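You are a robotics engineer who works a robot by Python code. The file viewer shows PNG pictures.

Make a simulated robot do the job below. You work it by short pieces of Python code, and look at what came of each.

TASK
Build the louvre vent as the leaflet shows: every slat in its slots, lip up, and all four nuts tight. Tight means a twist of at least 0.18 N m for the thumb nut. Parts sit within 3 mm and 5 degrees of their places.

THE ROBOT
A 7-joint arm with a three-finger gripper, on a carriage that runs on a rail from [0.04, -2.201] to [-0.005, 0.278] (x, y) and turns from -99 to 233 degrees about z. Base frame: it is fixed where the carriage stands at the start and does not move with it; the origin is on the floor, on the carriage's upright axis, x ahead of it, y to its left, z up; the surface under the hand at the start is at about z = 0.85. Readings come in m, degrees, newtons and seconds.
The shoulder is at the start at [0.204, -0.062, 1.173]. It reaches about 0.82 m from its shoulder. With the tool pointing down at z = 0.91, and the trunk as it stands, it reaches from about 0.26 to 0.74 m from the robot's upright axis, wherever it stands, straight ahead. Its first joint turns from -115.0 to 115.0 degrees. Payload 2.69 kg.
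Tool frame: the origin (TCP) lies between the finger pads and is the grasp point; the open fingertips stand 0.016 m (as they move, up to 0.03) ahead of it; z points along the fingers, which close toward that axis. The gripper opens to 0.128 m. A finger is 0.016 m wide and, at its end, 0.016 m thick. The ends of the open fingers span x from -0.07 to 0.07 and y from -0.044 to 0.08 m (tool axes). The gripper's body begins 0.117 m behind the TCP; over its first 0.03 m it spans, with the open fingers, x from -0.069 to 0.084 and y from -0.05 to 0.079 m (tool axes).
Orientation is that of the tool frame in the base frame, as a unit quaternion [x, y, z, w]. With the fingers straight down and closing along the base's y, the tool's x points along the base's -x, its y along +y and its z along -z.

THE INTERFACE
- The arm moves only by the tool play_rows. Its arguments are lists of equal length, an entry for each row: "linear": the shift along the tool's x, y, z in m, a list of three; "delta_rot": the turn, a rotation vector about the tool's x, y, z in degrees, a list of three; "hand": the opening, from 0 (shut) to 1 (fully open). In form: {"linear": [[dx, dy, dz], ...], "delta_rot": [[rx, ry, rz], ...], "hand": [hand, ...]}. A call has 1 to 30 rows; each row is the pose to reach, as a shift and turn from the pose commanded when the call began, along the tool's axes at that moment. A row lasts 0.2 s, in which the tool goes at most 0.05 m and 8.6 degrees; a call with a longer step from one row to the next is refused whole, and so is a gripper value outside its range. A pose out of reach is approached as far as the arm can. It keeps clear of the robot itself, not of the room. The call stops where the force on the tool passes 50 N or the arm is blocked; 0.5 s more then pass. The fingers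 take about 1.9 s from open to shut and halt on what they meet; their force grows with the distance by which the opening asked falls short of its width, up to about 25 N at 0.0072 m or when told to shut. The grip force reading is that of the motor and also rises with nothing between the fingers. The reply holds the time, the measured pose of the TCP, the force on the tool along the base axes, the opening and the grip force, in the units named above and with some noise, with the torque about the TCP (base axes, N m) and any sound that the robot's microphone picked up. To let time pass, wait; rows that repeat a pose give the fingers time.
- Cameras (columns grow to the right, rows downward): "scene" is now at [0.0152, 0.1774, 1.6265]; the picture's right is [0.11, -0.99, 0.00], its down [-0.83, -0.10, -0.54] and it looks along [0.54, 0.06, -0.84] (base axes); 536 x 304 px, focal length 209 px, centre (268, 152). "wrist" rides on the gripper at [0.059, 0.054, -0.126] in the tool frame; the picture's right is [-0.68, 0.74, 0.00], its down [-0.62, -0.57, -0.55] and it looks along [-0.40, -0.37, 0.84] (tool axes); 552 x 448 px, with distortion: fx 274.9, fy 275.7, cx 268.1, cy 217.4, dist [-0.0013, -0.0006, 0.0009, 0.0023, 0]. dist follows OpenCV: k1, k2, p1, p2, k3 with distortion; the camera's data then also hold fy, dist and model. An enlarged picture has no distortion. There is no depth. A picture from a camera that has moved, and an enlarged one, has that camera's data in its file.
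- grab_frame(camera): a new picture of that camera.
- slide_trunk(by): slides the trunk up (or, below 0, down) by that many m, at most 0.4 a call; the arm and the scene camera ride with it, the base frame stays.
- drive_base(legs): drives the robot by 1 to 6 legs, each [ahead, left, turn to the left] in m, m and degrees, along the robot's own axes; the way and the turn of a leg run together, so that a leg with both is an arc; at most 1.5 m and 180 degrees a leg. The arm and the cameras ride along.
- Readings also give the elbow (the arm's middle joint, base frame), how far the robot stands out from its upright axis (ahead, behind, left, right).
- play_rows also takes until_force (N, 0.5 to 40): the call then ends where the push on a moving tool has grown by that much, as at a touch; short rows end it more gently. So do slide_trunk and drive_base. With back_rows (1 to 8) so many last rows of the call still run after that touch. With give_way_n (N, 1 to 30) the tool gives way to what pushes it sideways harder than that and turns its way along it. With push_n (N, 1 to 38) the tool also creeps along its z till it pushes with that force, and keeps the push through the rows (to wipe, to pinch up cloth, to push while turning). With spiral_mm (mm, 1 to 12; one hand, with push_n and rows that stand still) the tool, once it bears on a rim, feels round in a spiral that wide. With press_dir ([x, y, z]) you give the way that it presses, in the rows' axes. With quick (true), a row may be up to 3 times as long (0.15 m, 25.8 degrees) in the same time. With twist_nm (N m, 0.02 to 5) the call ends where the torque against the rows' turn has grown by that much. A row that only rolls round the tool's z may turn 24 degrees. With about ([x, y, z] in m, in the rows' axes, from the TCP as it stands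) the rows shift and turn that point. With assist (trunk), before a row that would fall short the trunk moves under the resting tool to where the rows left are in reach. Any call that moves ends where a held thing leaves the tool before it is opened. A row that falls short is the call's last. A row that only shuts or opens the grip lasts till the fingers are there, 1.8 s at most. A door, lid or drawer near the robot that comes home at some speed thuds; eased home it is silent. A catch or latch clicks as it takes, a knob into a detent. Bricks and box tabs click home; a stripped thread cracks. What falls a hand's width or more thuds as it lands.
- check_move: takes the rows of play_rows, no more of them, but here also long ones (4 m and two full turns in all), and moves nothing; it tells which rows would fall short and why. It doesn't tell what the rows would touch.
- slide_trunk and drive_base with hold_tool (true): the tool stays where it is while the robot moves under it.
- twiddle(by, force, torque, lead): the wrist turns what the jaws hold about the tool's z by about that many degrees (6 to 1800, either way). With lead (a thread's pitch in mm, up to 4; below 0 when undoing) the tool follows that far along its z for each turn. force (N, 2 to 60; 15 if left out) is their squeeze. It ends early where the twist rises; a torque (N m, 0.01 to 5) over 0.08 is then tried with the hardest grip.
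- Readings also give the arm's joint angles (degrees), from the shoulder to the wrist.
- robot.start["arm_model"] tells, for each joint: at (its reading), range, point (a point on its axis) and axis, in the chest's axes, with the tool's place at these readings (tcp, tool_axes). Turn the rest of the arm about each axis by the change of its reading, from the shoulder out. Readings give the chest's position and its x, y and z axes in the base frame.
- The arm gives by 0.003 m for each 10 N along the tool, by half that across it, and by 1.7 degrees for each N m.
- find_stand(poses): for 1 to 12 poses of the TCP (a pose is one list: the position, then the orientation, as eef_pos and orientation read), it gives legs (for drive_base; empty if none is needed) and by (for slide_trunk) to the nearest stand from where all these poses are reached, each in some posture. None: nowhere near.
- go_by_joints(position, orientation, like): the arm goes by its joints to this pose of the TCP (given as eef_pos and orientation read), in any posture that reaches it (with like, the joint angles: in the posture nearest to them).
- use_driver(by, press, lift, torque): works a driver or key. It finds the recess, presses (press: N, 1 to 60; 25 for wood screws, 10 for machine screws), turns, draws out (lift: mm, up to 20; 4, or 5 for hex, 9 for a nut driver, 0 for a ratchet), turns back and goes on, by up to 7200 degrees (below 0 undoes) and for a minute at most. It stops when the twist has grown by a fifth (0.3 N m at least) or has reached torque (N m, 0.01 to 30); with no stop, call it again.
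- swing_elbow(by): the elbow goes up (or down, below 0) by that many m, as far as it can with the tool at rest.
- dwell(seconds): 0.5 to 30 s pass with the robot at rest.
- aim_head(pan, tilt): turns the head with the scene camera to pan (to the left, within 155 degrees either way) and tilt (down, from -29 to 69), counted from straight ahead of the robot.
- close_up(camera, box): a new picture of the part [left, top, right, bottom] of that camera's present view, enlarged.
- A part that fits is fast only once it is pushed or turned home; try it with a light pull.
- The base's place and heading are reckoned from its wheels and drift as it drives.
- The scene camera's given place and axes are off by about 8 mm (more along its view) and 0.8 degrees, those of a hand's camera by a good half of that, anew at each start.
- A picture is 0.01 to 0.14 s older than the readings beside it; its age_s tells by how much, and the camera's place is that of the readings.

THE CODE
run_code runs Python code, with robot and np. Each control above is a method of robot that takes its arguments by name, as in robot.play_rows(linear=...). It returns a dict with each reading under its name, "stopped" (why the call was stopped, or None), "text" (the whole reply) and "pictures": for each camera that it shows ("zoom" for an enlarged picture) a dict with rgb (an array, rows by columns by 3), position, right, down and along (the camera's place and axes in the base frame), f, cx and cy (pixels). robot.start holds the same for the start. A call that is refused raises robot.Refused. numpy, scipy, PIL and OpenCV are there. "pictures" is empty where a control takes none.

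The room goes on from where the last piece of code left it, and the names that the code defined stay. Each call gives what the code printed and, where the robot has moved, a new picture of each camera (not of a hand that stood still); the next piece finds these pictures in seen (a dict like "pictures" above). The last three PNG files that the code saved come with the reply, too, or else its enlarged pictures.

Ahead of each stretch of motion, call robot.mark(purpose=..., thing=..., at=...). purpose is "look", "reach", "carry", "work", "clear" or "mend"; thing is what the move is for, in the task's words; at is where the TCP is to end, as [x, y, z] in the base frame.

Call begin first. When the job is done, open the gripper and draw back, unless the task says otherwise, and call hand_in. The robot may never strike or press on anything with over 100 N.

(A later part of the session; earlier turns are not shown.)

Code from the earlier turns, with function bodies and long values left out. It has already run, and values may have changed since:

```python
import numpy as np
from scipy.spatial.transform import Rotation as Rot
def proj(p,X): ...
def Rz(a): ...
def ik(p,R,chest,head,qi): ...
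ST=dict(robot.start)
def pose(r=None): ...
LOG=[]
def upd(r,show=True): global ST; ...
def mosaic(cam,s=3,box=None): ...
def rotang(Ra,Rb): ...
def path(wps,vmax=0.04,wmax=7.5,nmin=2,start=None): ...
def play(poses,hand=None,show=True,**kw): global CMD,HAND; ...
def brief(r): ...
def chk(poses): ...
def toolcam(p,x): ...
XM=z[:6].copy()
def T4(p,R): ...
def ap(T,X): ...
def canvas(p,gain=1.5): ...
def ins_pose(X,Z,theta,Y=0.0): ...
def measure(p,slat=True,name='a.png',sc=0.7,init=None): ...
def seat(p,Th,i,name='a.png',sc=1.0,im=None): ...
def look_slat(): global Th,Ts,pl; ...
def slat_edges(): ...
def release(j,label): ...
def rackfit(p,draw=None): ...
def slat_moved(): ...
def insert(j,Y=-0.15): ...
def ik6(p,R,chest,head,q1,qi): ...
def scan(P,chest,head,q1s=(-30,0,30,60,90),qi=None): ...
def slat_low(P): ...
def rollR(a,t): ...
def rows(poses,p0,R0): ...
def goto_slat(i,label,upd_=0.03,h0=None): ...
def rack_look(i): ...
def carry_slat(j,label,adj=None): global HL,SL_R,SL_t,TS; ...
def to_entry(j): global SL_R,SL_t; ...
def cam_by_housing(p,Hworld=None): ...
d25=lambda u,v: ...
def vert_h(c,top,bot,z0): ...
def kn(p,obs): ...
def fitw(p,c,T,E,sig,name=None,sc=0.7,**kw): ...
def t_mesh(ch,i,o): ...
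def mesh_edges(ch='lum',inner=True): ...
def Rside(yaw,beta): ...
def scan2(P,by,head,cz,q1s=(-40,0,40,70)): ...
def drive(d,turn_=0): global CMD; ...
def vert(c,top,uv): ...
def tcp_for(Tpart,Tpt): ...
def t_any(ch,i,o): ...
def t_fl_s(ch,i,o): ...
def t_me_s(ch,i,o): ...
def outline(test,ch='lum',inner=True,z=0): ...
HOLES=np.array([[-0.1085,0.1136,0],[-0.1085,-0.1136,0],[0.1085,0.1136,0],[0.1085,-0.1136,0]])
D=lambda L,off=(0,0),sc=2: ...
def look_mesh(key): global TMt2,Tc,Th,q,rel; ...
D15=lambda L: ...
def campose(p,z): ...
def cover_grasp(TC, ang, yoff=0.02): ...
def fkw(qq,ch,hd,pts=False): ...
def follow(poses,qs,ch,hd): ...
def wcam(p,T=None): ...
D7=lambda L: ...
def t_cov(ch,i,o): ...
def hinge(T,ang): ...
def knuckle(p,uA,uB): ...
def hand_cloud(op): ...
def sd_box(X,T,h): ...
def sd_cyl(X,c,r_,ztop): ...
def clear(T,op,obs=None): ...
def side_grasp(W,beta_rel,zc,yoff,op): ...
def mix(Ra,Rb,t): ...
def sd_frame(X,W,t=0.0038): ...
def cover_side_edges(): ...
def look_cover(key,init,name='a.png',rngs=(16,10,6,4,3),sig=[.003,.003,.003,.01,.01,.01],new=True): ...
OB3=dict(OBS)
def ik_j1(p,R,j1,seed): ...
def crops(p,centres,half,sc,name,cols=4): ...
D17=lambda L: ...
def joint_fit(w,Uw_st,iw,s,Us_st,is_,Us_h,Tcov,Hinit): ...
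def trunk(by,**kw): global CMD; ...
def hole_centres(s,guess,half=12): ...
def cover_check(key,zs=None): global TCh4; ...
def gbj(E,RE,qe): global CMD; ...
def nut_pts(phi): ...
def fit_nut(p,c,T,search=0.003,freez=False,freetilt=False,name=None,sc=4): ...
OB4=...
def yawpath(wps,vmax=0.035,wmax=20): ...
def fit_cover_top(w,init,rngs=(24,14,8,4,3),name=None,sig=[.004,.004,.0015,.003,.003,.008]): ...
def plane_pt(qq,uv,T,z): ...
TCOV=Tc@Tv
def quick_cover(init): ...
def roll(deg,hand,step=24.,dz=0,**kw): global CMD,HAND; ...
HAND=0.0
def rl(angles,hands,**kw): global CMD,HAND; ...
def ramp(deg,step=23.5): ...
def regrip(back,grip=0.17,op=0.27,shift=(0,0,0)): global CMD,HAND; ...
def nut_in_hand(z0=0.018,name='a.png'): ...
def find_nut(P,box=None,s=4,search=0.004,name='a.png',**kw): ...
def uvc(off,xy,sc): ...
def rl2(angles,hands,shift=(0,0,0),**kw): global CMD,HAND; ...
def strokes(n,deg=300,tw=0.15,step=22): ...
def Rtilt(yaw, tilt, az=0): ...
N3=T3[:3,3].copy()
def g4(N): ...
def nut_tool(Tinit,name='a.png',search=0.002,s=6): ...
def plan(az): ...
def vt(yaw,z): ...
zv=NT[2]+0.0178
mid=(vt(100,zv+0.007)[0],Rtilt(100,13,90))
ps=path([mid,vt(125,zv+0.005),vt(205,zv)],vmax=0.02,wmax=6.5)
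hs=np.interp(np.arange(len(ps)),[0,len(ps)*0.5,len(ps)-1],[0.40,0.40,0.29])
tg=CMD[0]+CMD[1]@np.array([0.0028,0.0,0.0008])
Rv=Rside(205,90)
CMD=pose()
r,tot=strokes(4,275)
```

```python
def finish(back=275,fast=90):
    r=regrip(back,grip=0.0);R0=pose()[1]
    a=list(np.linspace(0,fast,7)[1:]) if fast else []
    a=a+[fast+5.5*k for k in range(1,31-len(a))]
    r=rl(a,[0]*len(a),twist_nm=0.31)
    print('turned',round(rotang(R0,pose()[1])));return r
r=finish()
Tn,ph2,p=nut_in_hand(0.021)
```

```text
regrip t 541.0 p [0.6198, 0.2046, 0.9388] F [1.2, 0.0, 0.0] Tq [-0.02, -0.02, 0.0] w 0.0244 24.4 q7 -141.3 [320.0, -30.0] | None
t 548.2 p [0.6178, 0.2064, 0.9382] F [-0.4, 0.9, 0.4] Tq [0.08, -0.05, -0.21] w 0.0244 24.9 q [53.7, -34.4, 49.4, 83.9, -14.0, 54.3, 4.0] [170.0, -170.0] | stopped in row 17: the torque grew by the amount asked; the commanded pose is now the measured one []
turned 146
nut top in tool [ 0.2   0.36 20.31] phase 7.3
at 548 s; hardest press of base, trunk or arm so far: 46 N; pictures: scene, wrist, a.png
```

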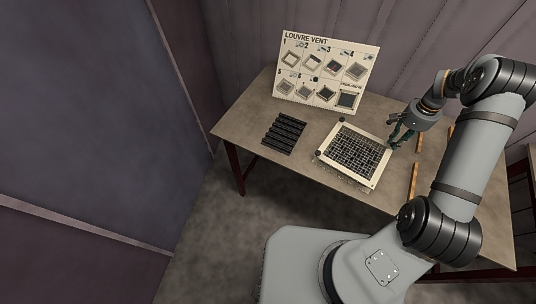

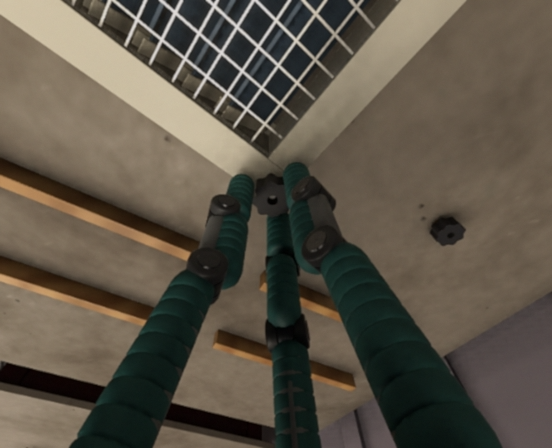

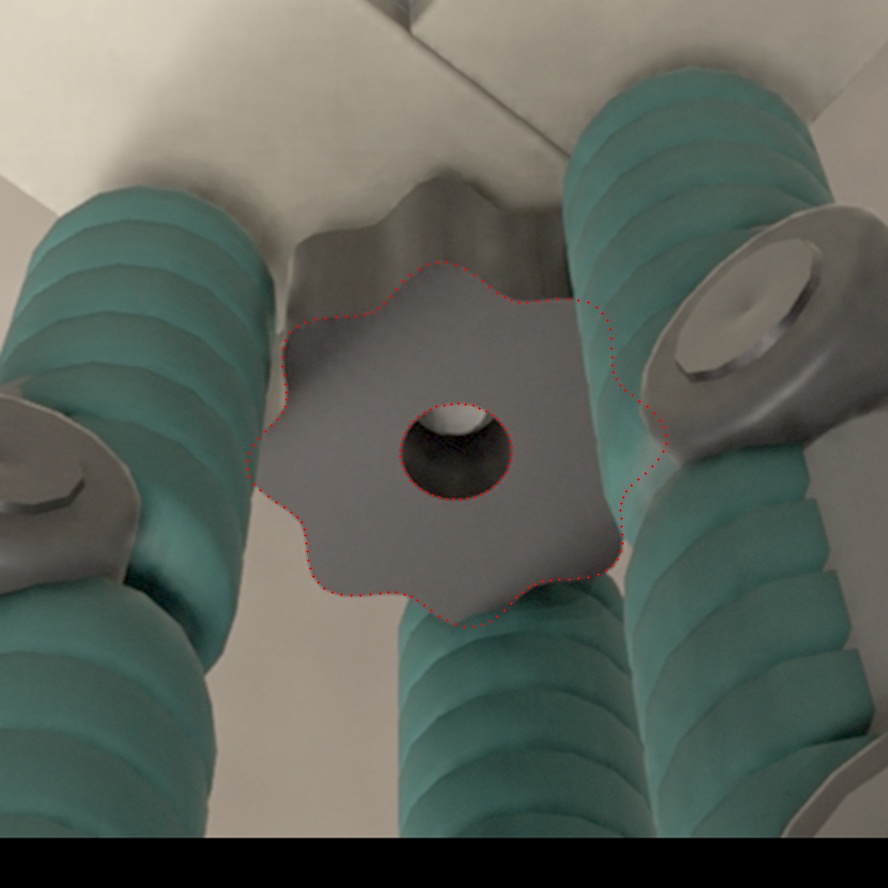

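```python
CMD=pose();p0,R0=CMD;y0=np.degrees(np.arctan2(R0[1,1],R0[0,1]));print(y0)
R3=Rtilt(-6,16,-6);MP=np.array([0.0007,-0.0116,0.0225])
def g3(N): return N+[0,0,-0.005]-R3@MP
G=g3(N3);H=G-R3[:,2]*0.04
obs={'table':OB4['table'],'leaflet':OB3['leaflet'],'housing':OB3['housing'],'N3':lambda X:sd_cyl(X,N3,0.0129,0.8665),'FR':lambda X:sd_cyl(X,np.r_[p0[:2],0.9185],0.0129,0.9185)}
print(clear(T4(G,R3),0.040,obs))
ps=path([(p0+[0.002,0,0.026],Rside(y0-5,90)),(p0+[0.05,0.008,0.036],Rtilt(y0-28,6,-6)),(H+[-0.02,-0.002,0.022],Rtilt(0,15,-6)),(H,R3)],vmax=0.035)
cl=[min(v[0] for v in clear(T4(*x),0.04,obs).values()) for x in ps];print(cl,chk(ps+[(G,R3)]))
print(follow([(H,R3),(G,R3)],np.array(ST['joint angles']),np.array(ST['chest position']),22.05).round(0))
if min(cl)>5:
    robot.mark(purpose='clear',thing='thumb nut',at=(p0+[0,0,0.03]).tolist())
    r=play([CMD],0.31)
    robot.mark(purpose='reach',thing='thumb nut',at=G.tolist())
    r=play(ps,np.linspace(0.31,0.35,len(ps)))
    CMD=pose()
    Tn,ph=find_nut(N3,search=0.006);Tz,_=find_nut(Tn[:3,3],search=0.001,freez=True,name=None)
```

```text
74.0155765194762
{'table': (1.5, 'Cpad'), 'leaflet': (71.8, 'cam'), 'housing': (114.8, 'body'), 'N3': (2.7, 'Bpad'), 'FR': (109.8, 'body')}
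[7.7, 18.3, 20.8, 22.5, 24.3, 32.4, 44.2, 56.8, 56.6, 55.2, 60.8, 52.3, 34.0, 27.1] every row is in reach
[[ 36. -15.  68.  48. -17.  56.  84.   0.]
 [ 33. -11.  77.  38. -17.  57.  82.   0.]]
time_s: 549.0 | eef_pos: [0.618, 0.2061, 0.9382] | ft_force: [0.3, 0.3, 0.1] | mean force: [-0.17, 0.37, 0.01] | wrist_torque: [-0.02, -0.02, -0.02] | grip_width: 0.0395 | grasp_force: 0.1 | joint angles: [53.8, -34.4, 49.5, 83.9, -14.0, 54.4, 3.4] | joints allow a turn about the tool's z of: [170.0, -170.0] | hardest press of base, trunk or arm so far: 46 N | stops so far: 2 err mm [ 0.2 -0.3  0. ] deg [-0.1   0.13  0.58]
time_s: 552.5 | eef_pos: [0.7871, 0.2304, 0.922] | ft_force: [0.1, -0.1, -0.4] | wrist_torque: [-0.05, 0.03, -0.01] | grip_width: 0.0442 | grasp_force: 0.1 | joint angles: [33.5, -12.0, 68.9, 46.8, -17.6, 56.6, 82.3] | joints allow a turn about the tool's z of: [90.0, -250.0] | hardest press of base, trunk or arm so far: 46 N | stops so far: 2 err mm [ 1.5 -1.8 -2.8] deg [-0.31  0.16  0.72]
nut [0.793  0.233  0.8665] phase 16.1
nut [0.7928 0.2323 0.8644] phase 16.1
at 553 s; hardest press of base, trunk or arm so far: 46 N; pictures: scene, wrist, a.png
```

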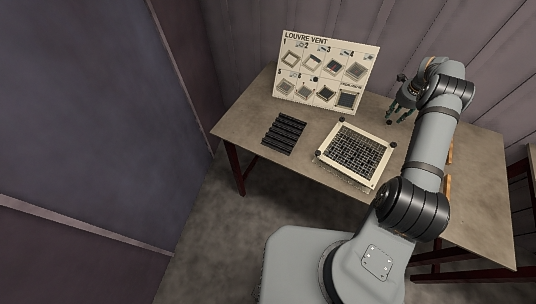

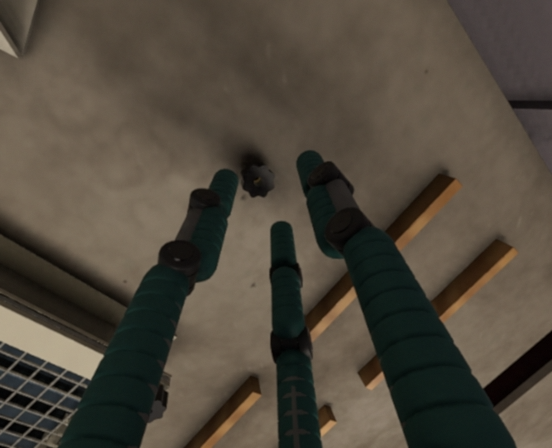

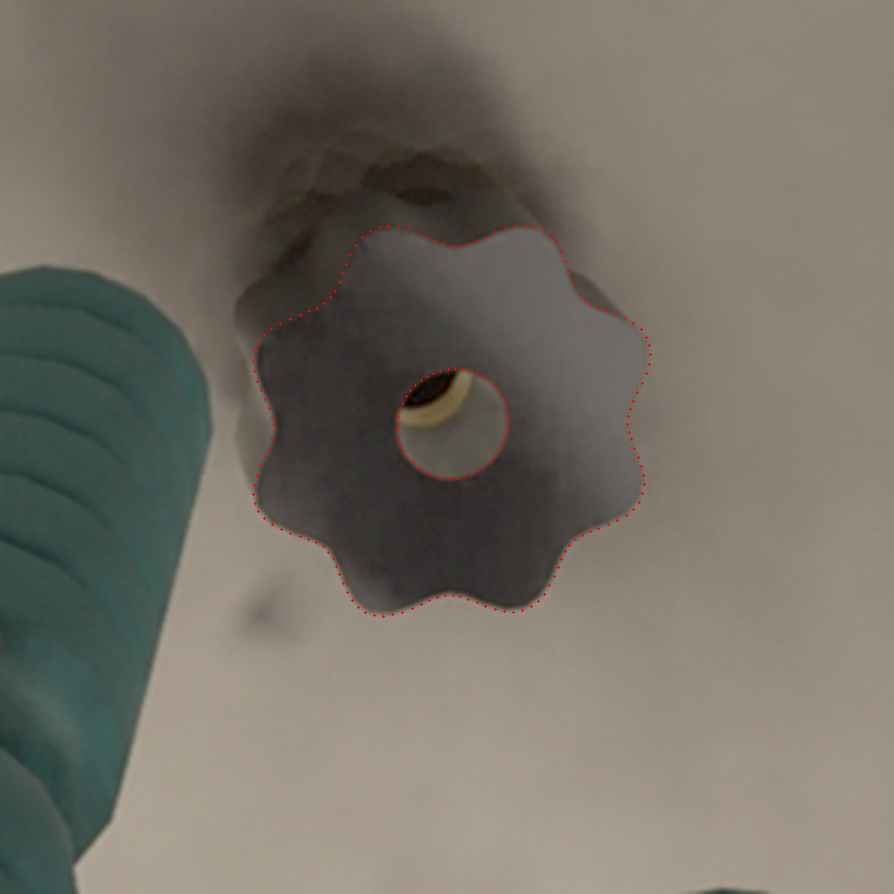

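```python
N3=(Tn[:3,3]+Tz[:3,3])/2;G=g3(N3)+[0,0,0.0003]
ps=path([(G-R3[:,2]*0.012,R3),(G,R3)],vmax=0.008)
r=play(ps,np.linspace(0.35,0.31,len(ps)),until_force=4)
CMD=pose()
Tn,ph=find_nut(np.r_[N3[:2],0.8665],search=0.003);Tz,_=find_nut(Tn[:3,3],search=0.001,freez=True,name=None)
Ti=np.linalg.inv(T4(*CMD));print('pinch point in tool',(ap(Ti,Tn[:3,3]-[0,0,0.005])*1000).round(1),(ap(Ti,Tz[:3,3]-[0,0,0.005])*1000).round(1))
```

```text
time_s: 554.9 | eef_pos: [0.7983, 0.2336, 0.8867] | ft_force: [-0.9, -0.5, -0.2] | wrist_torque: [-0.01, 0.04, -0.01] | grip_width: 0.0394 | grasp_force: 0.0 | joint angles: [30.8, -8.8, 77.0, 37.9, -17.4, 57.3, 81.8] | joints allow a turn about the tool's z of: [100.0, -250.0] | hardest press of base, trunk or arm so far: 46 N | stops so far: 2 err mm [0.6 2.2 1.1] deg [-0.05 -0.04 -0.07]
nut [0.794  0.2328 0.8665] phase 16.0
nut [0.7939 0.2327 0.866 ] phase 16.0
pinch point in tool [ -1.2 -11.   23. ] [ -1.4 -11.2  23.5]
at 555 s; hardest press of base, trunk or arm so far: 46 N; pictures: scene, wrist, a.png
```

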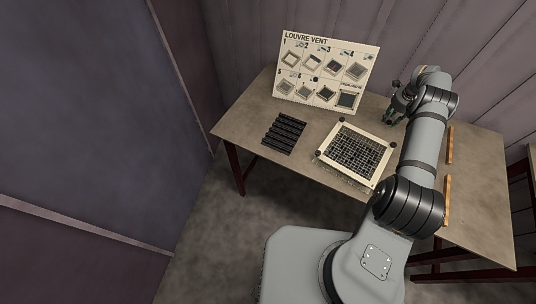

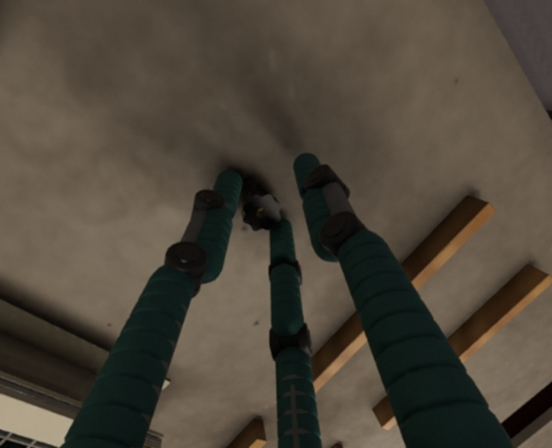

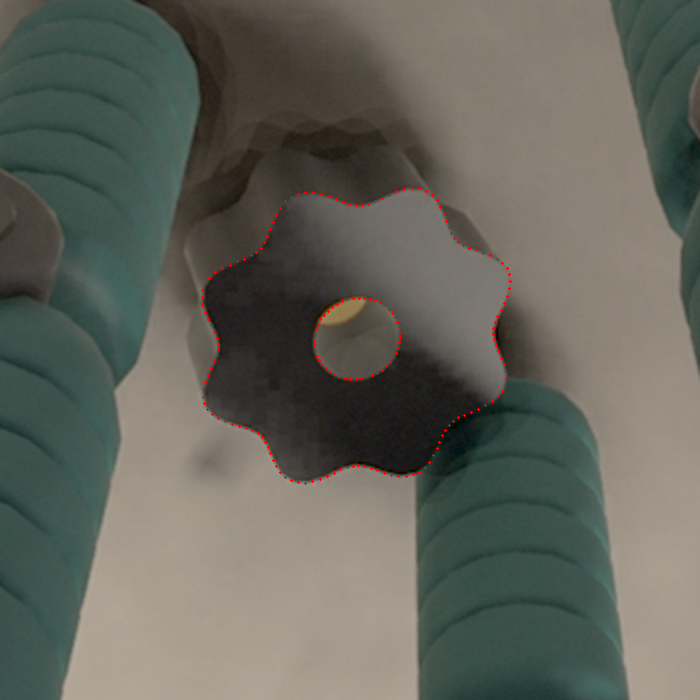

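```python
tg=CMD[0]+CMD[1]@np.array([-0.0015,0.0002,0.0003])
r=play([(tg,CMD[1]),(tg,CMD[1])],[0.28,0.178]);CMD=pose()
Tt,p,c=nut_tool(np.linalg.inv(T4(*CMD))@Tz,search=0.003)
nb=ap(Tt,np.array([0,0,-0.0155]));print(nb*1000)
SN=np.array([0.4035,0.2355,0.9144]);ch=np.array(ST['chest position']);qn=np.array(ST['joint angles'])
p0=CMD[0];Rk=CMD[1]
Rm=Rz(75)@Rk;M=np.array([0.56,0.235,0.995])
ps1=path([(p0+[-0.004,0,0.018],Rk),(p0+[-0.05,0,0.075],Rz(18)@Rk),(M,Rm)],vmax=0.03,wmax=6.5)
Q=follow(ps1,qn,ch,22.05);print(len(ps1),Q[-1].round(0),chk(ps1))
for dy in (-0.3,-0.36):
  q=Q[-1,:7]
  for k in np.linspace(0,1,6)[1:]: q,e=ik(M,Rm,ch+[0.0,dy*k,0],22.05,q)
  print('after drive',dy,q.round(0),e)
  for az in (110,140,170):
    Rt=Rz(az)@Rk;hov=SN+Rz(az+221)@np.array([0.015,0,0])+[0,0,0.035]-Rt@nb;fin=SN-[0,0,0.007]-Rt@nb
    ps=path([(hov,Rt)],start=(M,Rm),vmax=0.03,wmax=6.5)+[(fin,Rt),(SN+[0,0,0.027],Rside(az+30,90)),(SN+[0,0,0.027],Rside(240,90))]
    Q2=follow(ps,q,ch+[0,dy,0],22.05);print(az,len(ps),Q2[-4:,:7].round(0).tolist(),Q2[:,7].max().round(2))
```

```text
time_s: 560.2 | eef_pos: [0.7973, 0.2336, 0.8865] | ft_force: [0.0, 0.3, 0.2] | wrist_torque: [0.01, 0.0, 0.02] | grip_width: 0.0288 | grasp_force: 15.2 | joint angles: [31.0, -8.9, 76.9, 38.3, -17.3, 57.1, 81.8] | joints allow a turn about the tool's z of: [100.0, -250.0] | hardest press of base, trunk or arm so far: 46 N | stops so far: 2 err mm [-1.1  1.5  0. ] deg [0. 0. 0.]
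nut top tool [ 1.  -8.8 18.2] world [0.794  0.2349 0.8666] axis world deg [-0.8 -0.7] phase 18.5
[  1.216  -12.8859  33.1454]
15 [ 70. -50.  34. 103.  12.  45.  -7.   0.] every row is in reach
after drive -0.3 [ 38. -52.  39.  92.   4.  41.  35.] 8.898122132207225e-05
110 11 [[48.0, -73.0, 33.0, 109.0, 17.0, 37.0, 2.0], [51.0, -78.0, 39.0, 110.0, 25.0, 29.0, -0.0], [39.0, -74.0, 40.0, 105.0, -11.0, 41.0, -3.0], [38.0, -73.0, 39.0, 106.0, -10.0, 40.0, -103.0]] 0.0
140 15 [[44.0, -67.0, 37.0, 99.0, 9.0, 53.0, -29.0], [47.0, -72.0, 42.0, 102.0, 15.0, 44.0, -30.0], [41.0, -76.0, 40.0, 104.0, -11.0, 42.0, -33.0], [40.0, -75.0, 40.0, 104.0, -11.0, 41.0, -103.0]] 0.0
170 20 [[38.0, -62.0, 42.0, 90.0, -1.0, 66.0, -56.0], [41.0, -67.0, 46.0, 94.0, 4.0, 57.0, -55.0], [42.0, -78.0, 41.0, 102.0, -11.0, 43.0, -63.0], [42.0, -77.0, 41.0, 103.0, -11.0, 42.0, -103.0]] 0.0
after drive -0.36 [ 30. -49.  43.  85.   0.  45.  42.] 0.0001180325337683691
110 11 [[40.0, -70.0, 36.0, 102.0, 13.0, 39.0, 10.0], [42.0, -74.0, 42.0, 103.0, 19.0, 31.0, 9.0], [29.0, -68.0, 43.0, 97.0, -12.0, 46.0, -1.0], [29.0, -67.0, 43.0, 97.0, -12.0, 46.0, -101.0]] 0.0
140 15 [[36.0, -64.0, 41.0, 91.0, 7.0, 56.0, -24.0], [38.0, -68.0, 46.0, 94.0, 13.0, 47.0, -24.0], [31.0, -70.0, 44.0, 95.0, -13.0, 48.0, -31.0], [31.0, -70.0, 44.0, 95.0, -12.0, 47.0, -101.0]] 0.0
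170 20 [[29.0, -57.0, 46.0, 81.0, -3.0, 71.0, -53.0], [32.0, -62.0, 50.0, 85.0, 2.0, 62.0, -52.0], [33.0, -73.0, 45.0, 93.0, -13.0, 49.0, -62.0], [33.0, -72.0, 45.0, 93.0, -13.0, 49.0, -102.0]] 0.0
at 563 s; hardest press of base, trunk or arm so far: 46 N; pictures: scene, wrist, a.png
```

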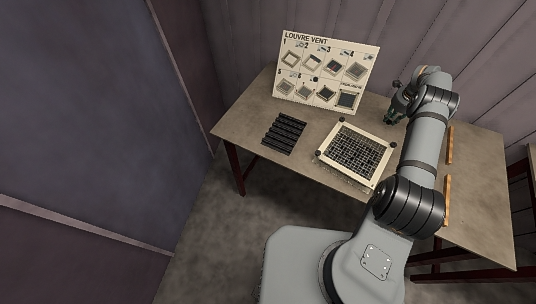

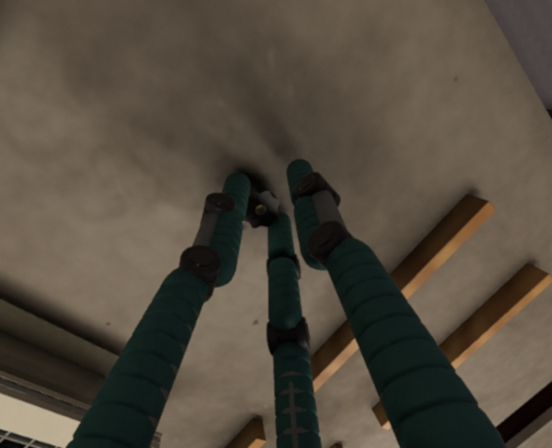

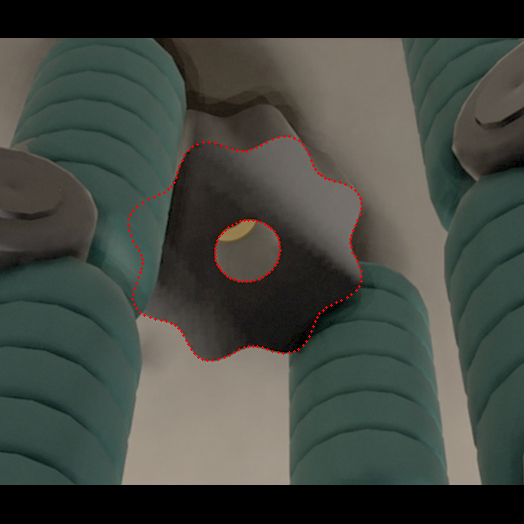

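```python
robot.mark(purpose='carry',thing='thumb nut',at=(SN+[0,0,0.028]).tolist())
r=play(ps1,0.178)
if not r['stopped'] and r['grasp_force']>8:
    axs=np.array(ST['chest axes']);hd0=np.degrees(np.arctan2(axs[0][1],axs[0][0]));l=Rz(-hd0)@np.array([0.005,-0.28,0])
    r=upd(robot.drive_base(legs=[[float(l[0]),float(l[1]),0]],hold_tool=True),True);CMD=pose()
    print(((CMD[0]-M)*1000).round(1),rotang(CMD[1],Rm))
    Tt2,p,c=nut_tool(Tt)
```

```text
time_s: 567.5 | eef_pos: [0.561, 0.233, 0.9963] | ft_force: [-1.6, -0.3, -1.4] | wrist_torque: [0.01, 0.0, 0.02] | grip_width: 0.0288 | grasp_force: 14.5 | joint angles: [72.2, -52.5, 34.8, 101.0, 11.3, 46.6, -6.3] | joints allow a turn about the tool's z of: [190.0, -170.0] | hardest press of base, trunk or arm so far: 46 N | stops so far: 2 err mm [ 1.  -2.   1.3] deg [0.12 0.08 0.  ]
time_s: 574.2
eef_pos: [0.5614, 0.2289, 0.9967]
orientation: [0.183, 0.973, 0.139, 0.026]
ft_force: [0.5, 0.2, -0.4]
wrist_torque: [-0.01, -0.01, 0.0]
grip_width: 0.0288
grasp_force: 15.0
joint angles: [43.8, -56.9, 38.8, 92.9, 4.7, 41.5, 34.0]
elbow: [0.3709, 0.0455, 1.3953]
trunk travel left (down, up): [-0.809, 0.181]
robot x, y, heading: [-0.0004, -0.0359, 21.7]
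stands out: [0.667, 0.955, 0.535, 2.263]
chest position: [-0.0002, -0.0371, 1.1916]
chest axes: [[0.9286, 0.3711, 0.0004], [-0.3711, 0.9286, -0.0001], [-0.0004, 0.0, 1.0]]
head pan, tilt: [6.5, 57.0]
hardest press of base, trunk or arm so far: 46 N
stops so far: 2
[ 1.4 -6.1  1.7] 0.32255694108833877
nut top tool [ 0.8 -8.9 18.6] world [0.5594 0.226  0.9764] axis world deg [0.8 0.2] phase 18.5
at 575 s; hardest press of base, trunk or arm so far: 46 N; pictures: scene, wrist, a.png
```

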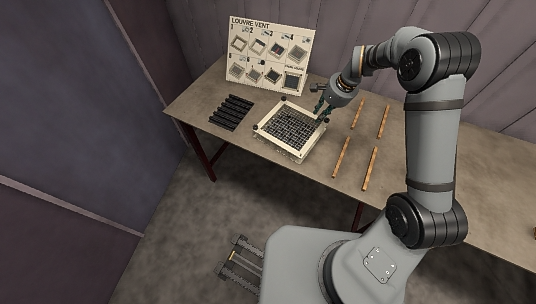

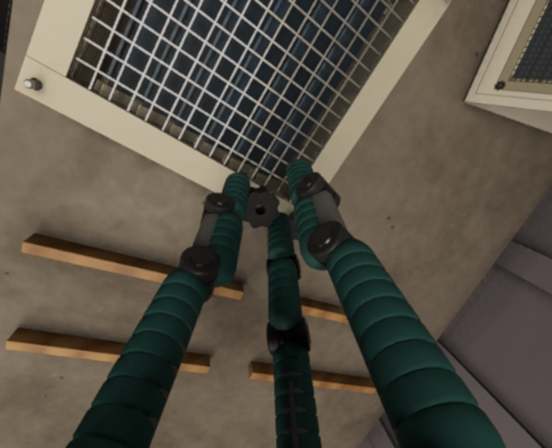

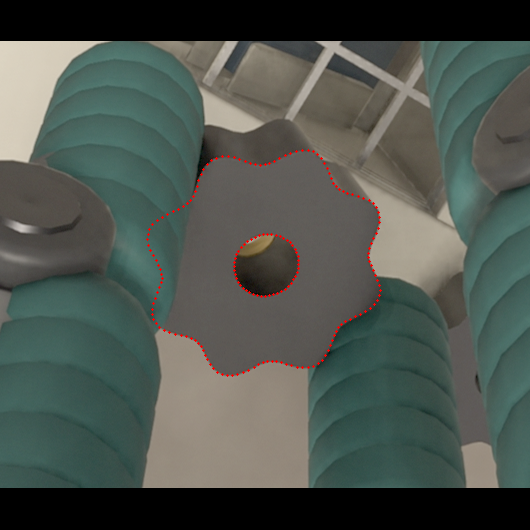

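```python
w=mosaic('wrist',1,(0,0,552,448))
Tc=fit_cover_top(w,np.linalg.inv(T4(*CMD))@TCOV,rngs=(10,6,3,2,1.5),name='b.png',sig=[.004,.004,.002,.003,.003,.01])
Tw=T4(*CMD)@Tc;SC3=np.r_[HOLES[1][:2]+[0.001,0.0003],0.0109];SN=ap(Tw,SC3);print(SN)
nb=(nb+ap(Tt2,np.array([0,0,-0.0155])))/2
az=95;Rt=Rz(az)@Rk;hov=SN+Rz(az+200)@np.array([0.014,0,0])+[0,0,0.035]-Rt@nb;fin=SN-[0,0,0.007]-Rt@nb
ps=path([(hov,Rt)],vmax=0.03,wmax=6.5);print(chk(ps+[(fin,Rt)]),follow(ps+[(fin,Rt)],np.array(ST['joint angles']),np.array(ST['chest position']),21.8)[-2:].round(0))
if np.linalg.norm(SN-[0.4035,0.2355,0.9144])<0.008:
    r=play(ps,0.178);CMD=pose()
```

```text
cover shift [-2.  -1.  -1.3] [-0.09  0.06  0.2 ] {0: (5, 0.3), 2: (38, 0.3), 4: (17, 0.2), 5: (13, 0.4), 6: (6, 0.7), 7: (52, 0.4)}
[0.4026 0.2344 0.9129]
every row is in reach [[ 55. -81.  29. 116.  19.  28.  20.   0.]
 [ 57. -86.  37. 114.  27.  22.  16.   0.]]
time_s: 582.6 | eef_pos: [0.4093, 0.2265, 0.9828] | ft_force: [0.9, 0.4, 0.4] | wrist_torque: [-0.02, -0.02, 0.0] | grip_width: 0.0288 | grasp_force: 15.2 | joint angles: [53.1, -79.8, 29.0, 117.3, 19.3, 27.5, 19.6] | joints allow a turn about the tool's z of: [190.0, -190.0] | hardest press of base, trunk or arm so far: 46 N | stops so far: 2 err mm [-0.3  1.4 -0.7] deg [-0.06  0.32 -0.05]
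at 583 s; hardest press of base, trunk or arm so far: 46 N; pictures: scene, wrist, b.png
```

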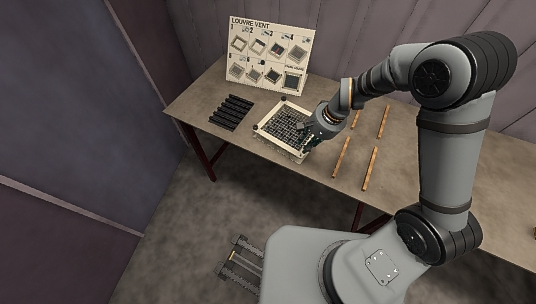

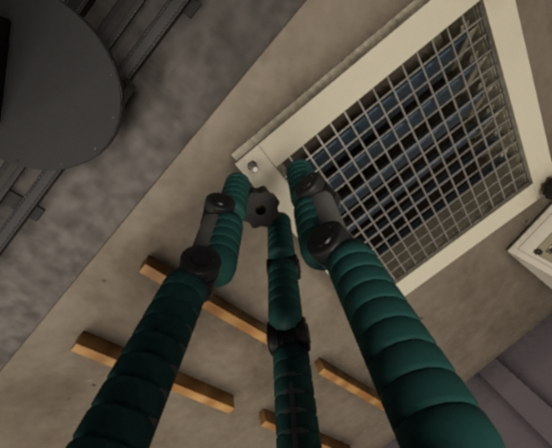

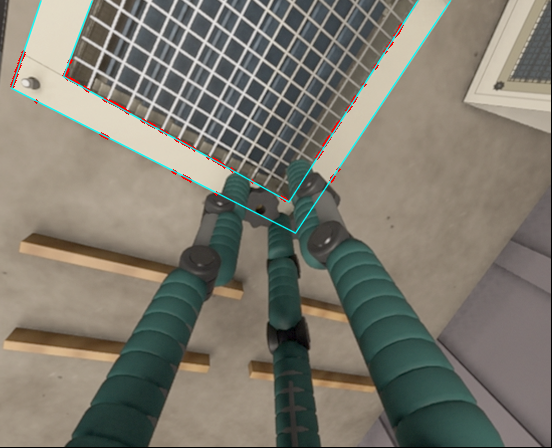

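```python
w=mosaic('wrist',2,(220,20,496,244));Tc=fit_cover_top(w,np.linalg.inv(T4(*CMD))@Tw,rngs=(6,4,3,2),name='b.png',sig=[.003,.003,.0015,.003,.003,.008])
p=mosaic('wrist',6,(218,153,310,227.6));c=toolcam(p,XM)
u=proj(c,ap(Tc,np.array([SC3,HOLES[1]])));print(u)
offs=crops(p,[u[0]],50,8,'c.png',1);print(offs,[((x-np.array(offs[0])+.5)*8-.5).round() for x in u])
Tt3,ph=fit_nut(p,c,Tt2,search=0.001,freez=True,freetilt=True,name='a.png');print((Tt3[:3,3]*1000).round(1),'axis in cover deg',np.degrees((np.linalg.inv(Tc)@Tt3)[:2,2]).round(1),ph,ap(Tt3,np.array([0,0,-0.0155]))*1000,nb*1000)
```

```text
cover shift [-1.5  1.3 -0.2] [ 0.06  0.36 -0.19] {0: (6, 0.7), 2: (30, 0.5), 3: (9, -0.1), 4: (27, 0.2), 5: (3, 0.3), 6: (82, 0.5), 7: (4, -0.0)}
[[219.9633  97.3997]
 [200.6866  75.0176]]
[(170, 47)] [array([403., 407.]), array([249., 228.])]
[ 0.7 -9.  18.8] axis in cover deg [0.8 1.1] 18.37358282015052 [  1.0309 -13.5688  33.6017] [  1.091  -13.1486  33.279 ]
at 587 s; hardest press of base, trunk or arm so far: 46 N; pictures: b.png, c.png, a.png
```

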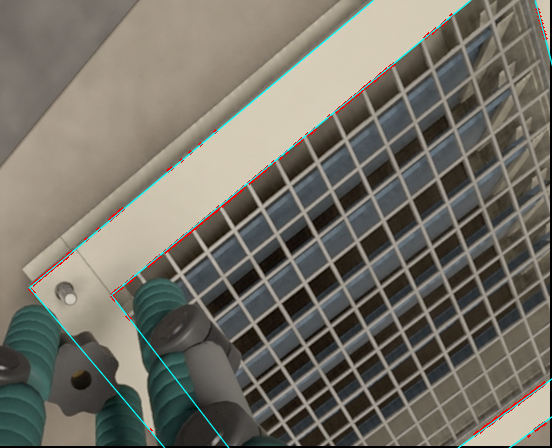

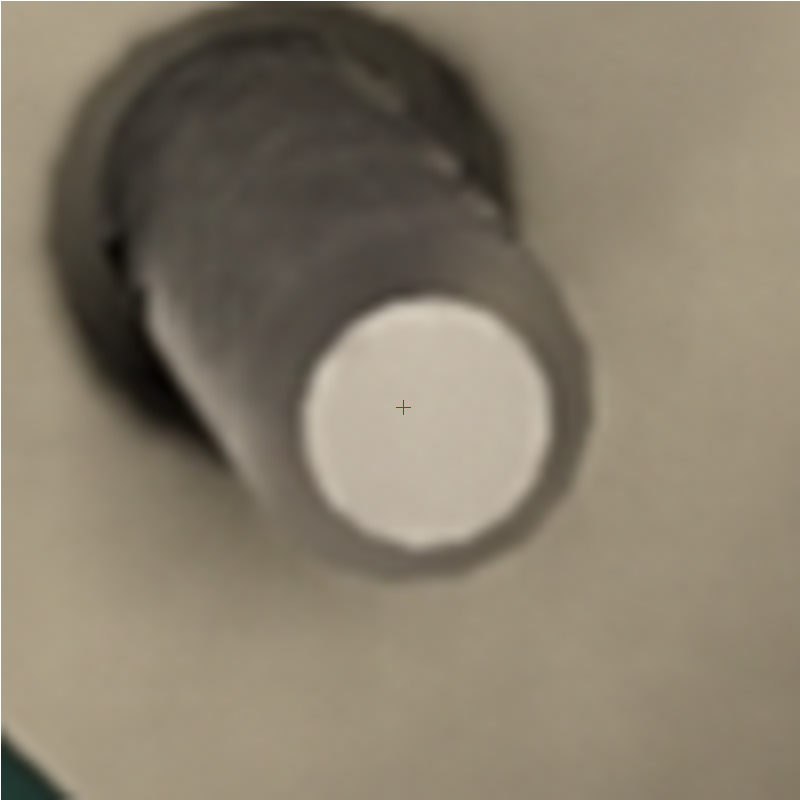

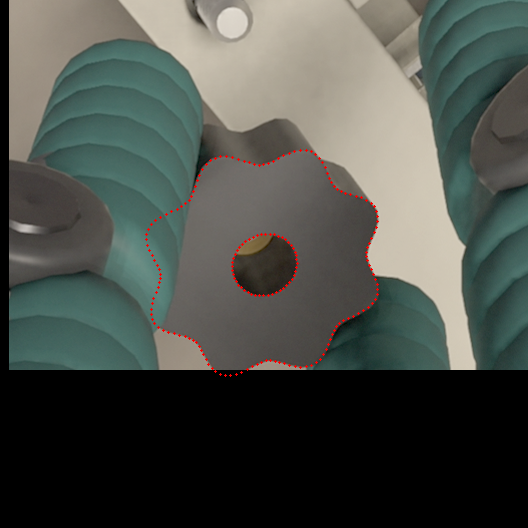

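```python
SC3=plane_pt(c,uvc(offs[0],(428,422),8),Tc,0.0109);print('stud in cover',(SC3*1000).round(1))
Tw=T4(*CMD)@Tc;Sw=ap(Tw,SC3);print(Sw,Tw[:3,2])
nb=np.array([0.00105,-0.0133,0.0334])
Rt=Rot.from_rotvec(np.radians([0.6,-0.6,0])).as_matrix()@CMD[1]
tgt=Sw+[0,0,0.003]-Rt@nb
r=play(path([(tgt+[0.0006,-0.001,0.012],Rt),(tgt,Rt)],vmax=0.015),0.178);CMD=pose()
init=np.linalg.inv(T4(*CMD))@Tw
w=mosaic('wrist',2,(220,20,496,244));Tc2=fit_cover_top(w,init,rngs=(4,3,2,2),name='b.png',sig=[.002,.002,.0012,.002,.002,.004])
d=ap(np.linalg.inv(Tc2),nb)-SC3;print('nut bottom minus stud tip, cover frame',(d*1000).round(2),'by joints',((ap(np.linalg.inv(init),nb)-SC3)*1000).round(2))
print('axis',np.degrees((np.linalg.inv(Tc2)@Tt3)[:2,2]).round(1))
```

```text
stud in cover [-107.  -113.1   10.9]
[0.4015 0.2364 0.9132] [ 0.0075 -0.0001  1.    ]
time_s: 590.2 | eef_pos: [0.4031, 0.2391, 0.9505] | ft_force: [0.1, -0.4, -0.5] | wrist_torque: [0.01, -0.01, -0.02] | grip_width: 0.0288 | grasp_force: 15.1 | joint angles: [55.5, -84.5, 35.0, 116.3, 28.3, 20.8, 15.9] | joints allow a turn about the tool's z of: [220.0, -190.0] | hardest press of base, trunk or arm so far: 46 N | stops so far: 2 err mm [ 0.7 -0.4 -1.5] deg [ 0.09 -0.05 -0.32]
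cover shift [ 0.1 -0.8  1.1] [ 0.02  0.01 -0.15] {4: (103, 0.1), 6: (49, 0.2), 7: (7, -0.0)}
nut bottom minus stud tip, cover frame [0.92 0.23 0.43] by joints [ 0.74 -0.29  1.48]
axis [0.3 0.4]
at 591 s; hardest press of base, trunk or arm so far: 46 N; pictures: scene, wrist, b.png
```

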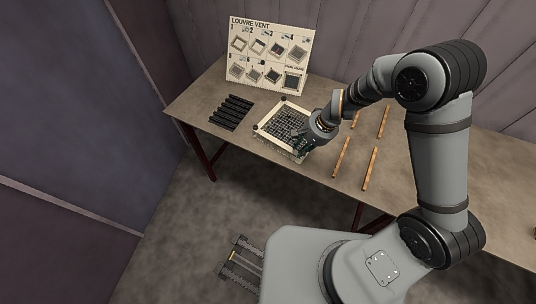

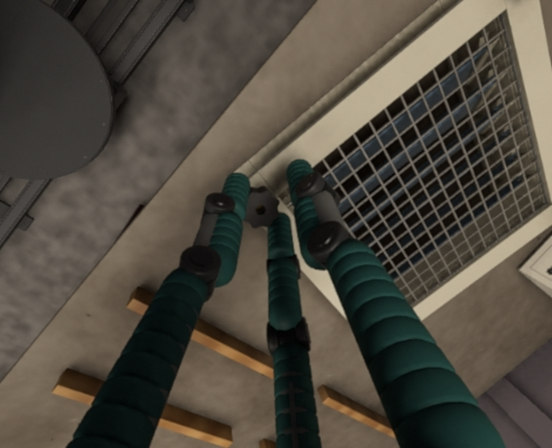

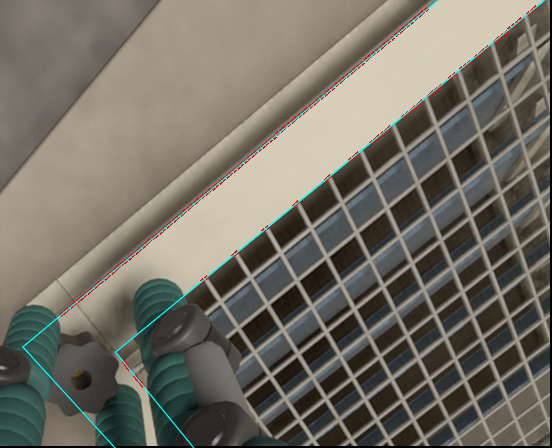

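```python
Tw2=T4(*CMD)@Tc2;d=np.array([0.00083,0.0,0.001]);top=CMD[0]-Tw2[:3,:3]@d;Rk2=CMD[1]
ps=[(top+[0,0,0.001],Rk2)]+[(top-[0,0,x],Rk2) for x in (0.0005,0.002,0.0035,0.005,0.0065,0.008)]
r=play(ps,0.178,until_force=3);CMD=pose()
print(((top-CMD[0])*1000).round(1))
init=np.linalg.inv(T4(*CMD))@Tw2
w=mosaic('wrist',2,(220,60,496,284));Tc3=fit_cover_top(w,init,rngs=(4,3,2,2),name='b.png',sig=[.002,.002,.0012,.002,.002,.004])
Tt4,p,c=nut_tool(Tt3,search=0.001)
print('nut bottom minus stud tip',((ap(np.linalg.inv(Tc3)@Tt4,np.array([0,0,-0.0155]))-SC3)*1000).round(2),((ap(np.linalg.inv(Tc3),nb)-SC3)*1000).round(2))
```

```text
time_s: 595.2 | eef_pos: [0.4044, 0.2395, 0.9483] | ft_force: [0.4, -0.1, -0.2] | wrist_torque: [0.03, 0.01, 0.0] | grip_width: 0.0288 | grasp_force: 14.8 | joint angles: [55.9, -85.1, 35.7, 116.1, 29.1, 20.3, 15.4] | joints allow a turn about the tool's z of: [230.0, -190.0] | hardest press of base, trunk or arm so far: 46 N | stops so far: 2 | stopped in row 6: the force on the tool changed by as much as was asked; the commanded pose now lies on the row's line, as far along as the tool got err mm [2.1 0.3 6.8] deg [0. 0. 0.]
[-2.1 -0.3  1.2]
cover shift [-0.1  0.5  1.2] [ 0.03 -0.1   0.07] {0: (10, 0.6), 2: (28, 0.4), 5: (9, -0.1), 7: (5, -0.1)}
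nut top tool [ 0.9 -8.9 18.3] world [0.4036 0.2363 0.9282] axis world deg [ 0.3 -0.6] phase 18.8
nut bottom minus stud tip [ 2.14  0.49 -2.48] [ 2.15  0.41 -2.68]
at 598 s; hardest press of base, trunk or arm so far: 46 N; pictures: scene, wrist, b.png, a.png
```

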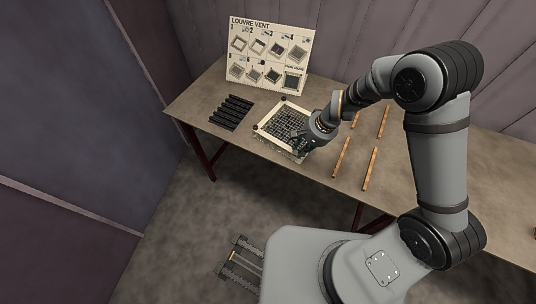

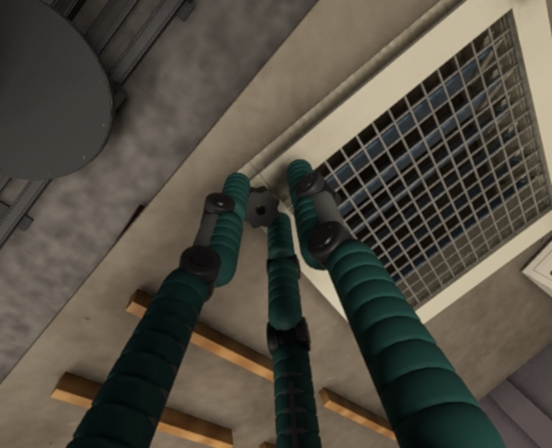

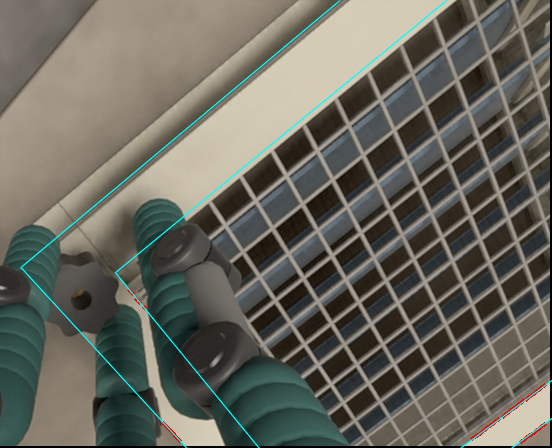

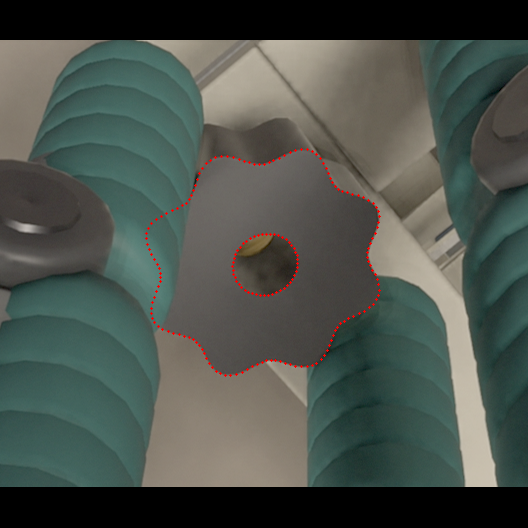

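```python
Tc3=fit_cover_top(w,init,rngs=(10,7,4,3,2),name='b.png',sig=[.003,.003,.0015,.003,.003,.006])
print('nut bottom minus stud tip',((ap(np.linalg.inv(Tc3)@Tt4,np.array([0,0,-0.0155]))-SC3)*1000).round(2),((ap(np.linalg.inv(Tc3),nb)-SC3)*1000).round(2))
print((T4(*CMD)@Tc3).round(4),Tw2.round(4))
```

```text
cover shift [ 2.4  0.4 -0. ] [ 0.08  0.08 -0.03] {0: (10, 0.6), 2: (23, 0.7), 4: (59, 0.3), 5: (10, -0.0), 6: (45, 0.6), 7: (5, -0.1)}
nut bottom minus stud tip [-0.17  0.49 -1.52] [-0.16  0.41 -1.72]
[[ 0.9907  0.1358  0.0089  0.5249]
 [-0.1358  0.9907 -0.002   0.3335]
 [-0.0091  0.0008  1.      0.9024]
 [ 0.      0.      0.      1.    ]] [[ 0.9908  0.1353  0.0076  0.5225]
 [-0.1353  0.9908 -0.0004  0.3335]
 [-0.0076 -0.0006  1.      0.9025]
 [ 0.      0.      0.      1.    ]]
at 598 s; hardest press of base, trunk or arm so far: 46 N; pictures: b.png
```

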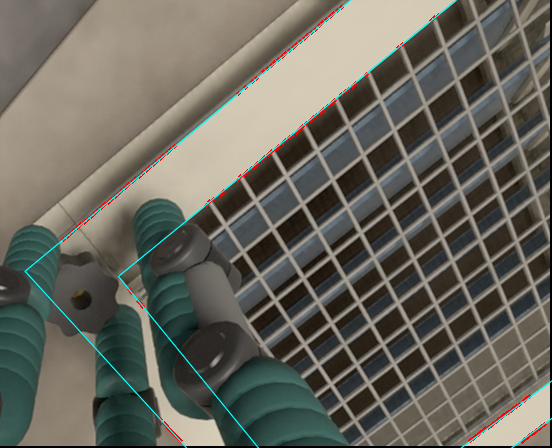

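```python
R=CMD[1];up=R.T@np.array([0,0,1.]);s=R.T@np.array([0.0001,-0.0004,0])
ang=[2,6,11,16,20,22,22]
z0=CMD[0][2]
r=upd(robot.play_rows(linear=[s.tolist()]*len(ang),delta_rot=[(up*a).tolist() for a in ang],hand=[0.178]*len(ang),about=nb.tolist(),push_n=3,press_dir=(-up).tolist()),False);CMD=pose();print(brief(r),'sank',round((z0-CMD[0][2])*1000,1))
init=np.linalg.inv(T4(*CMD))@T4(*pose(LOG[-2]))@Tc3
w=mosaic('wrist',2,(220,60,496,284));Tc4=fit_cover_top(w,init,rngs=(10,7,4,3,2),name='b.png',sig=[.003,.003,.0015,.003,.003,.006])
Tt4,p,c=nut_tool(Tt4,search=0.001)
print('nut bottom minus stud tip',((ap(np.linalg.inv(Tc4)@Tt4,np.array([0,0,-0.0155]))-SC3)*1000).round(2),((ap(np.linalg.inv(Tc4),nb)-SC3)*1000).round(2))
```

```text
time_s: 601.7 | eef_pos: [0.4015, 0.2383, 0.9428] | ft_force: [0.0, -1.5, 3.0] | wrist_torque: [-0.11, -0.03, -0.36] | grip_width: 0.0288 | grasp_force: 14.8 | joint angles: [56.7, -83.1, 39.5, 109.0, 24.2, 31.3, -8.2] | joints allow a turn about the tool's z of: [220.0, -170.0] | hardest press of base, trunk or arm so far: 46 N | stops so far: 2 sank 5.5
cover shift [-2.4 -1.7  1.5] [-0.    0.01  0.06] {4: (90, 0.1), 5: (11, 0.0), 6: (45, 0.1)}
nut top tool [ 0.7 -9.2 18.8] world [0.4023 0.2347 0.9222] axis world deg [0.7 1. ] phase 17.1
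nut bottom minus stud tip [ 1.04  0.16 -9.05] [ 0.93  0.45 -8.77]
at 605 s; hardest press of base, trunk or arm so far: 46 N; pictures: scene, wrist, b.png, a.png
```

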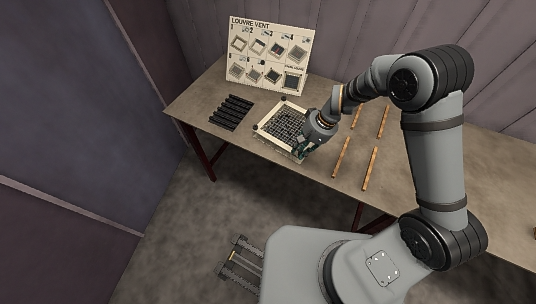

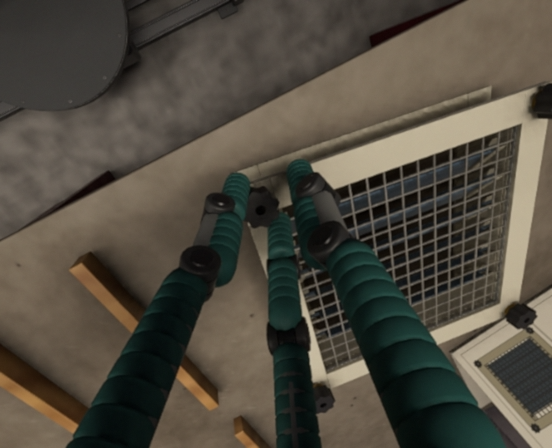

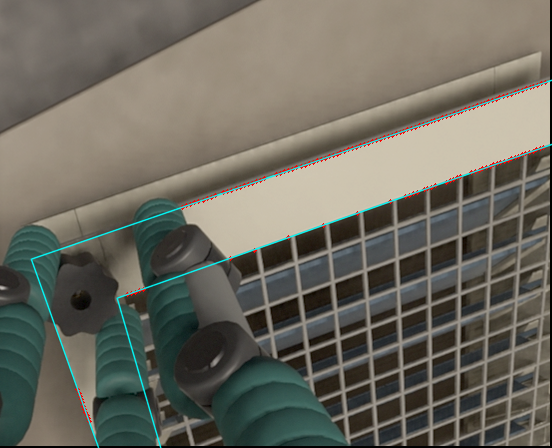

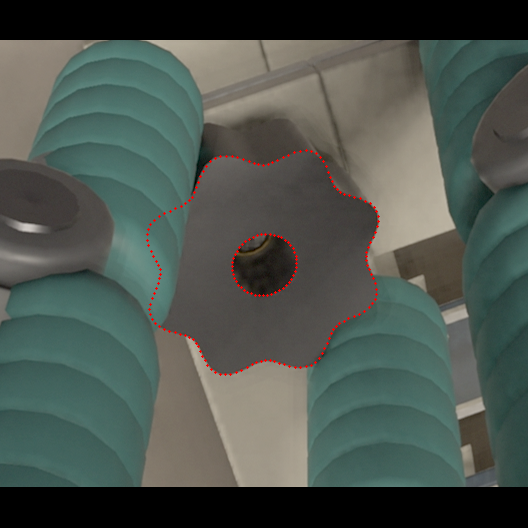

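```python
NT=(T4(*CMD)@Tt4)[:3,3];Tw3=T4(*CMD)@Tc4;SFw=ap(Tw3,SC3);print(NT,SFw)
ax=(NT[:2]+SFw[:2])/2;zv=NT[2]+0.0182
Tcw=Tw3.copy();Tcw[2,3]=0.903
ob={'nut':lambda X:sd_cyl(X,np.r_[ax,NT[2]],0.0129,NT[2]),'cover':lambda X:sd_box(X,Tcw@T4([0,0,-0.02],np.eye(3)),[0.1185,0.1236,0.02])}
mid=(vt(122,zv+0.005)[0]+Rz(111)@np.array([0.002,0,0]),Rtilt(122,8,111))
ps=path([mid,vt(150,zv+0.004),vt(262,zv+0.0005)],vmax=0.02,wmax=7.0)
hs=np.interp(np.arange(len(ps)),[0,len(ps)*0.5,len(ps)-1],[0.40,0.40,0.30])
cl=[min(v[0] for v in clear(T4(*x),h*0.128,ob).values()) for x,h in zip([CMD]+ps,[0.4]+list(hs))];print(cl,len(ps),chk(ps))
if min(cl)>3:
    robot.mark(purpose='reach',thing='thumb nut',at=ps[-1][0].tolist())
    r=play([CMD]+ps,[0.40]+list(hs));CMD=pose()
    Tt5,p,c=nut_tool(T4(np.array([0.0007,0.0002,0.019]),np.diag([1.,-1,-1])),search=0.004)
```

```text
[0.4023 0.2347 0.9222] [0.4011 0.2344 0.9158]
[4.8, 5.6, 7.7, 8.6, 9.3, 10.0, 10.8, 10.8, 10.6, 10.3, 10.1, 9.8, 9.6, 9.3, 9.1, 8.8, 8.6, 8.3, 8.1, 7.9, 7.7, 7.8, 7.6, 7.0, 6.4, 5.8] 25 every row is in reach
time_s: 613.7 | eef_pos: [0.4003, 0.2353, 0.9387] | ft_force: [-0.1, -0.2, -0.2] | wrist_torque: [0.0, 0.01, 0.02] | grip_width: 0.0385 | grasp_force: 0.1 | joint angles: [44.5, -79.8, 40.4, 106.9, -8.9, 37.5, -125.9] | joints allow a turn about the tool's z of: [300.0, -40.0] | hardest press of base, trunk or arm so far: 46 N | stops so far: 2 err mm [-0.7  0.4 -2.2] deg [0.59 0.19 0.66]
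nut top tool [ 3.1  1.5 18.2] world [0.4031 0.2336 0.9205] axis world deg [-0.2 -0.1] phase 5.8
at 614 s; hardest press of base, trunk or arm so far: 46 N; pictures: scene, wrist, a.png
```

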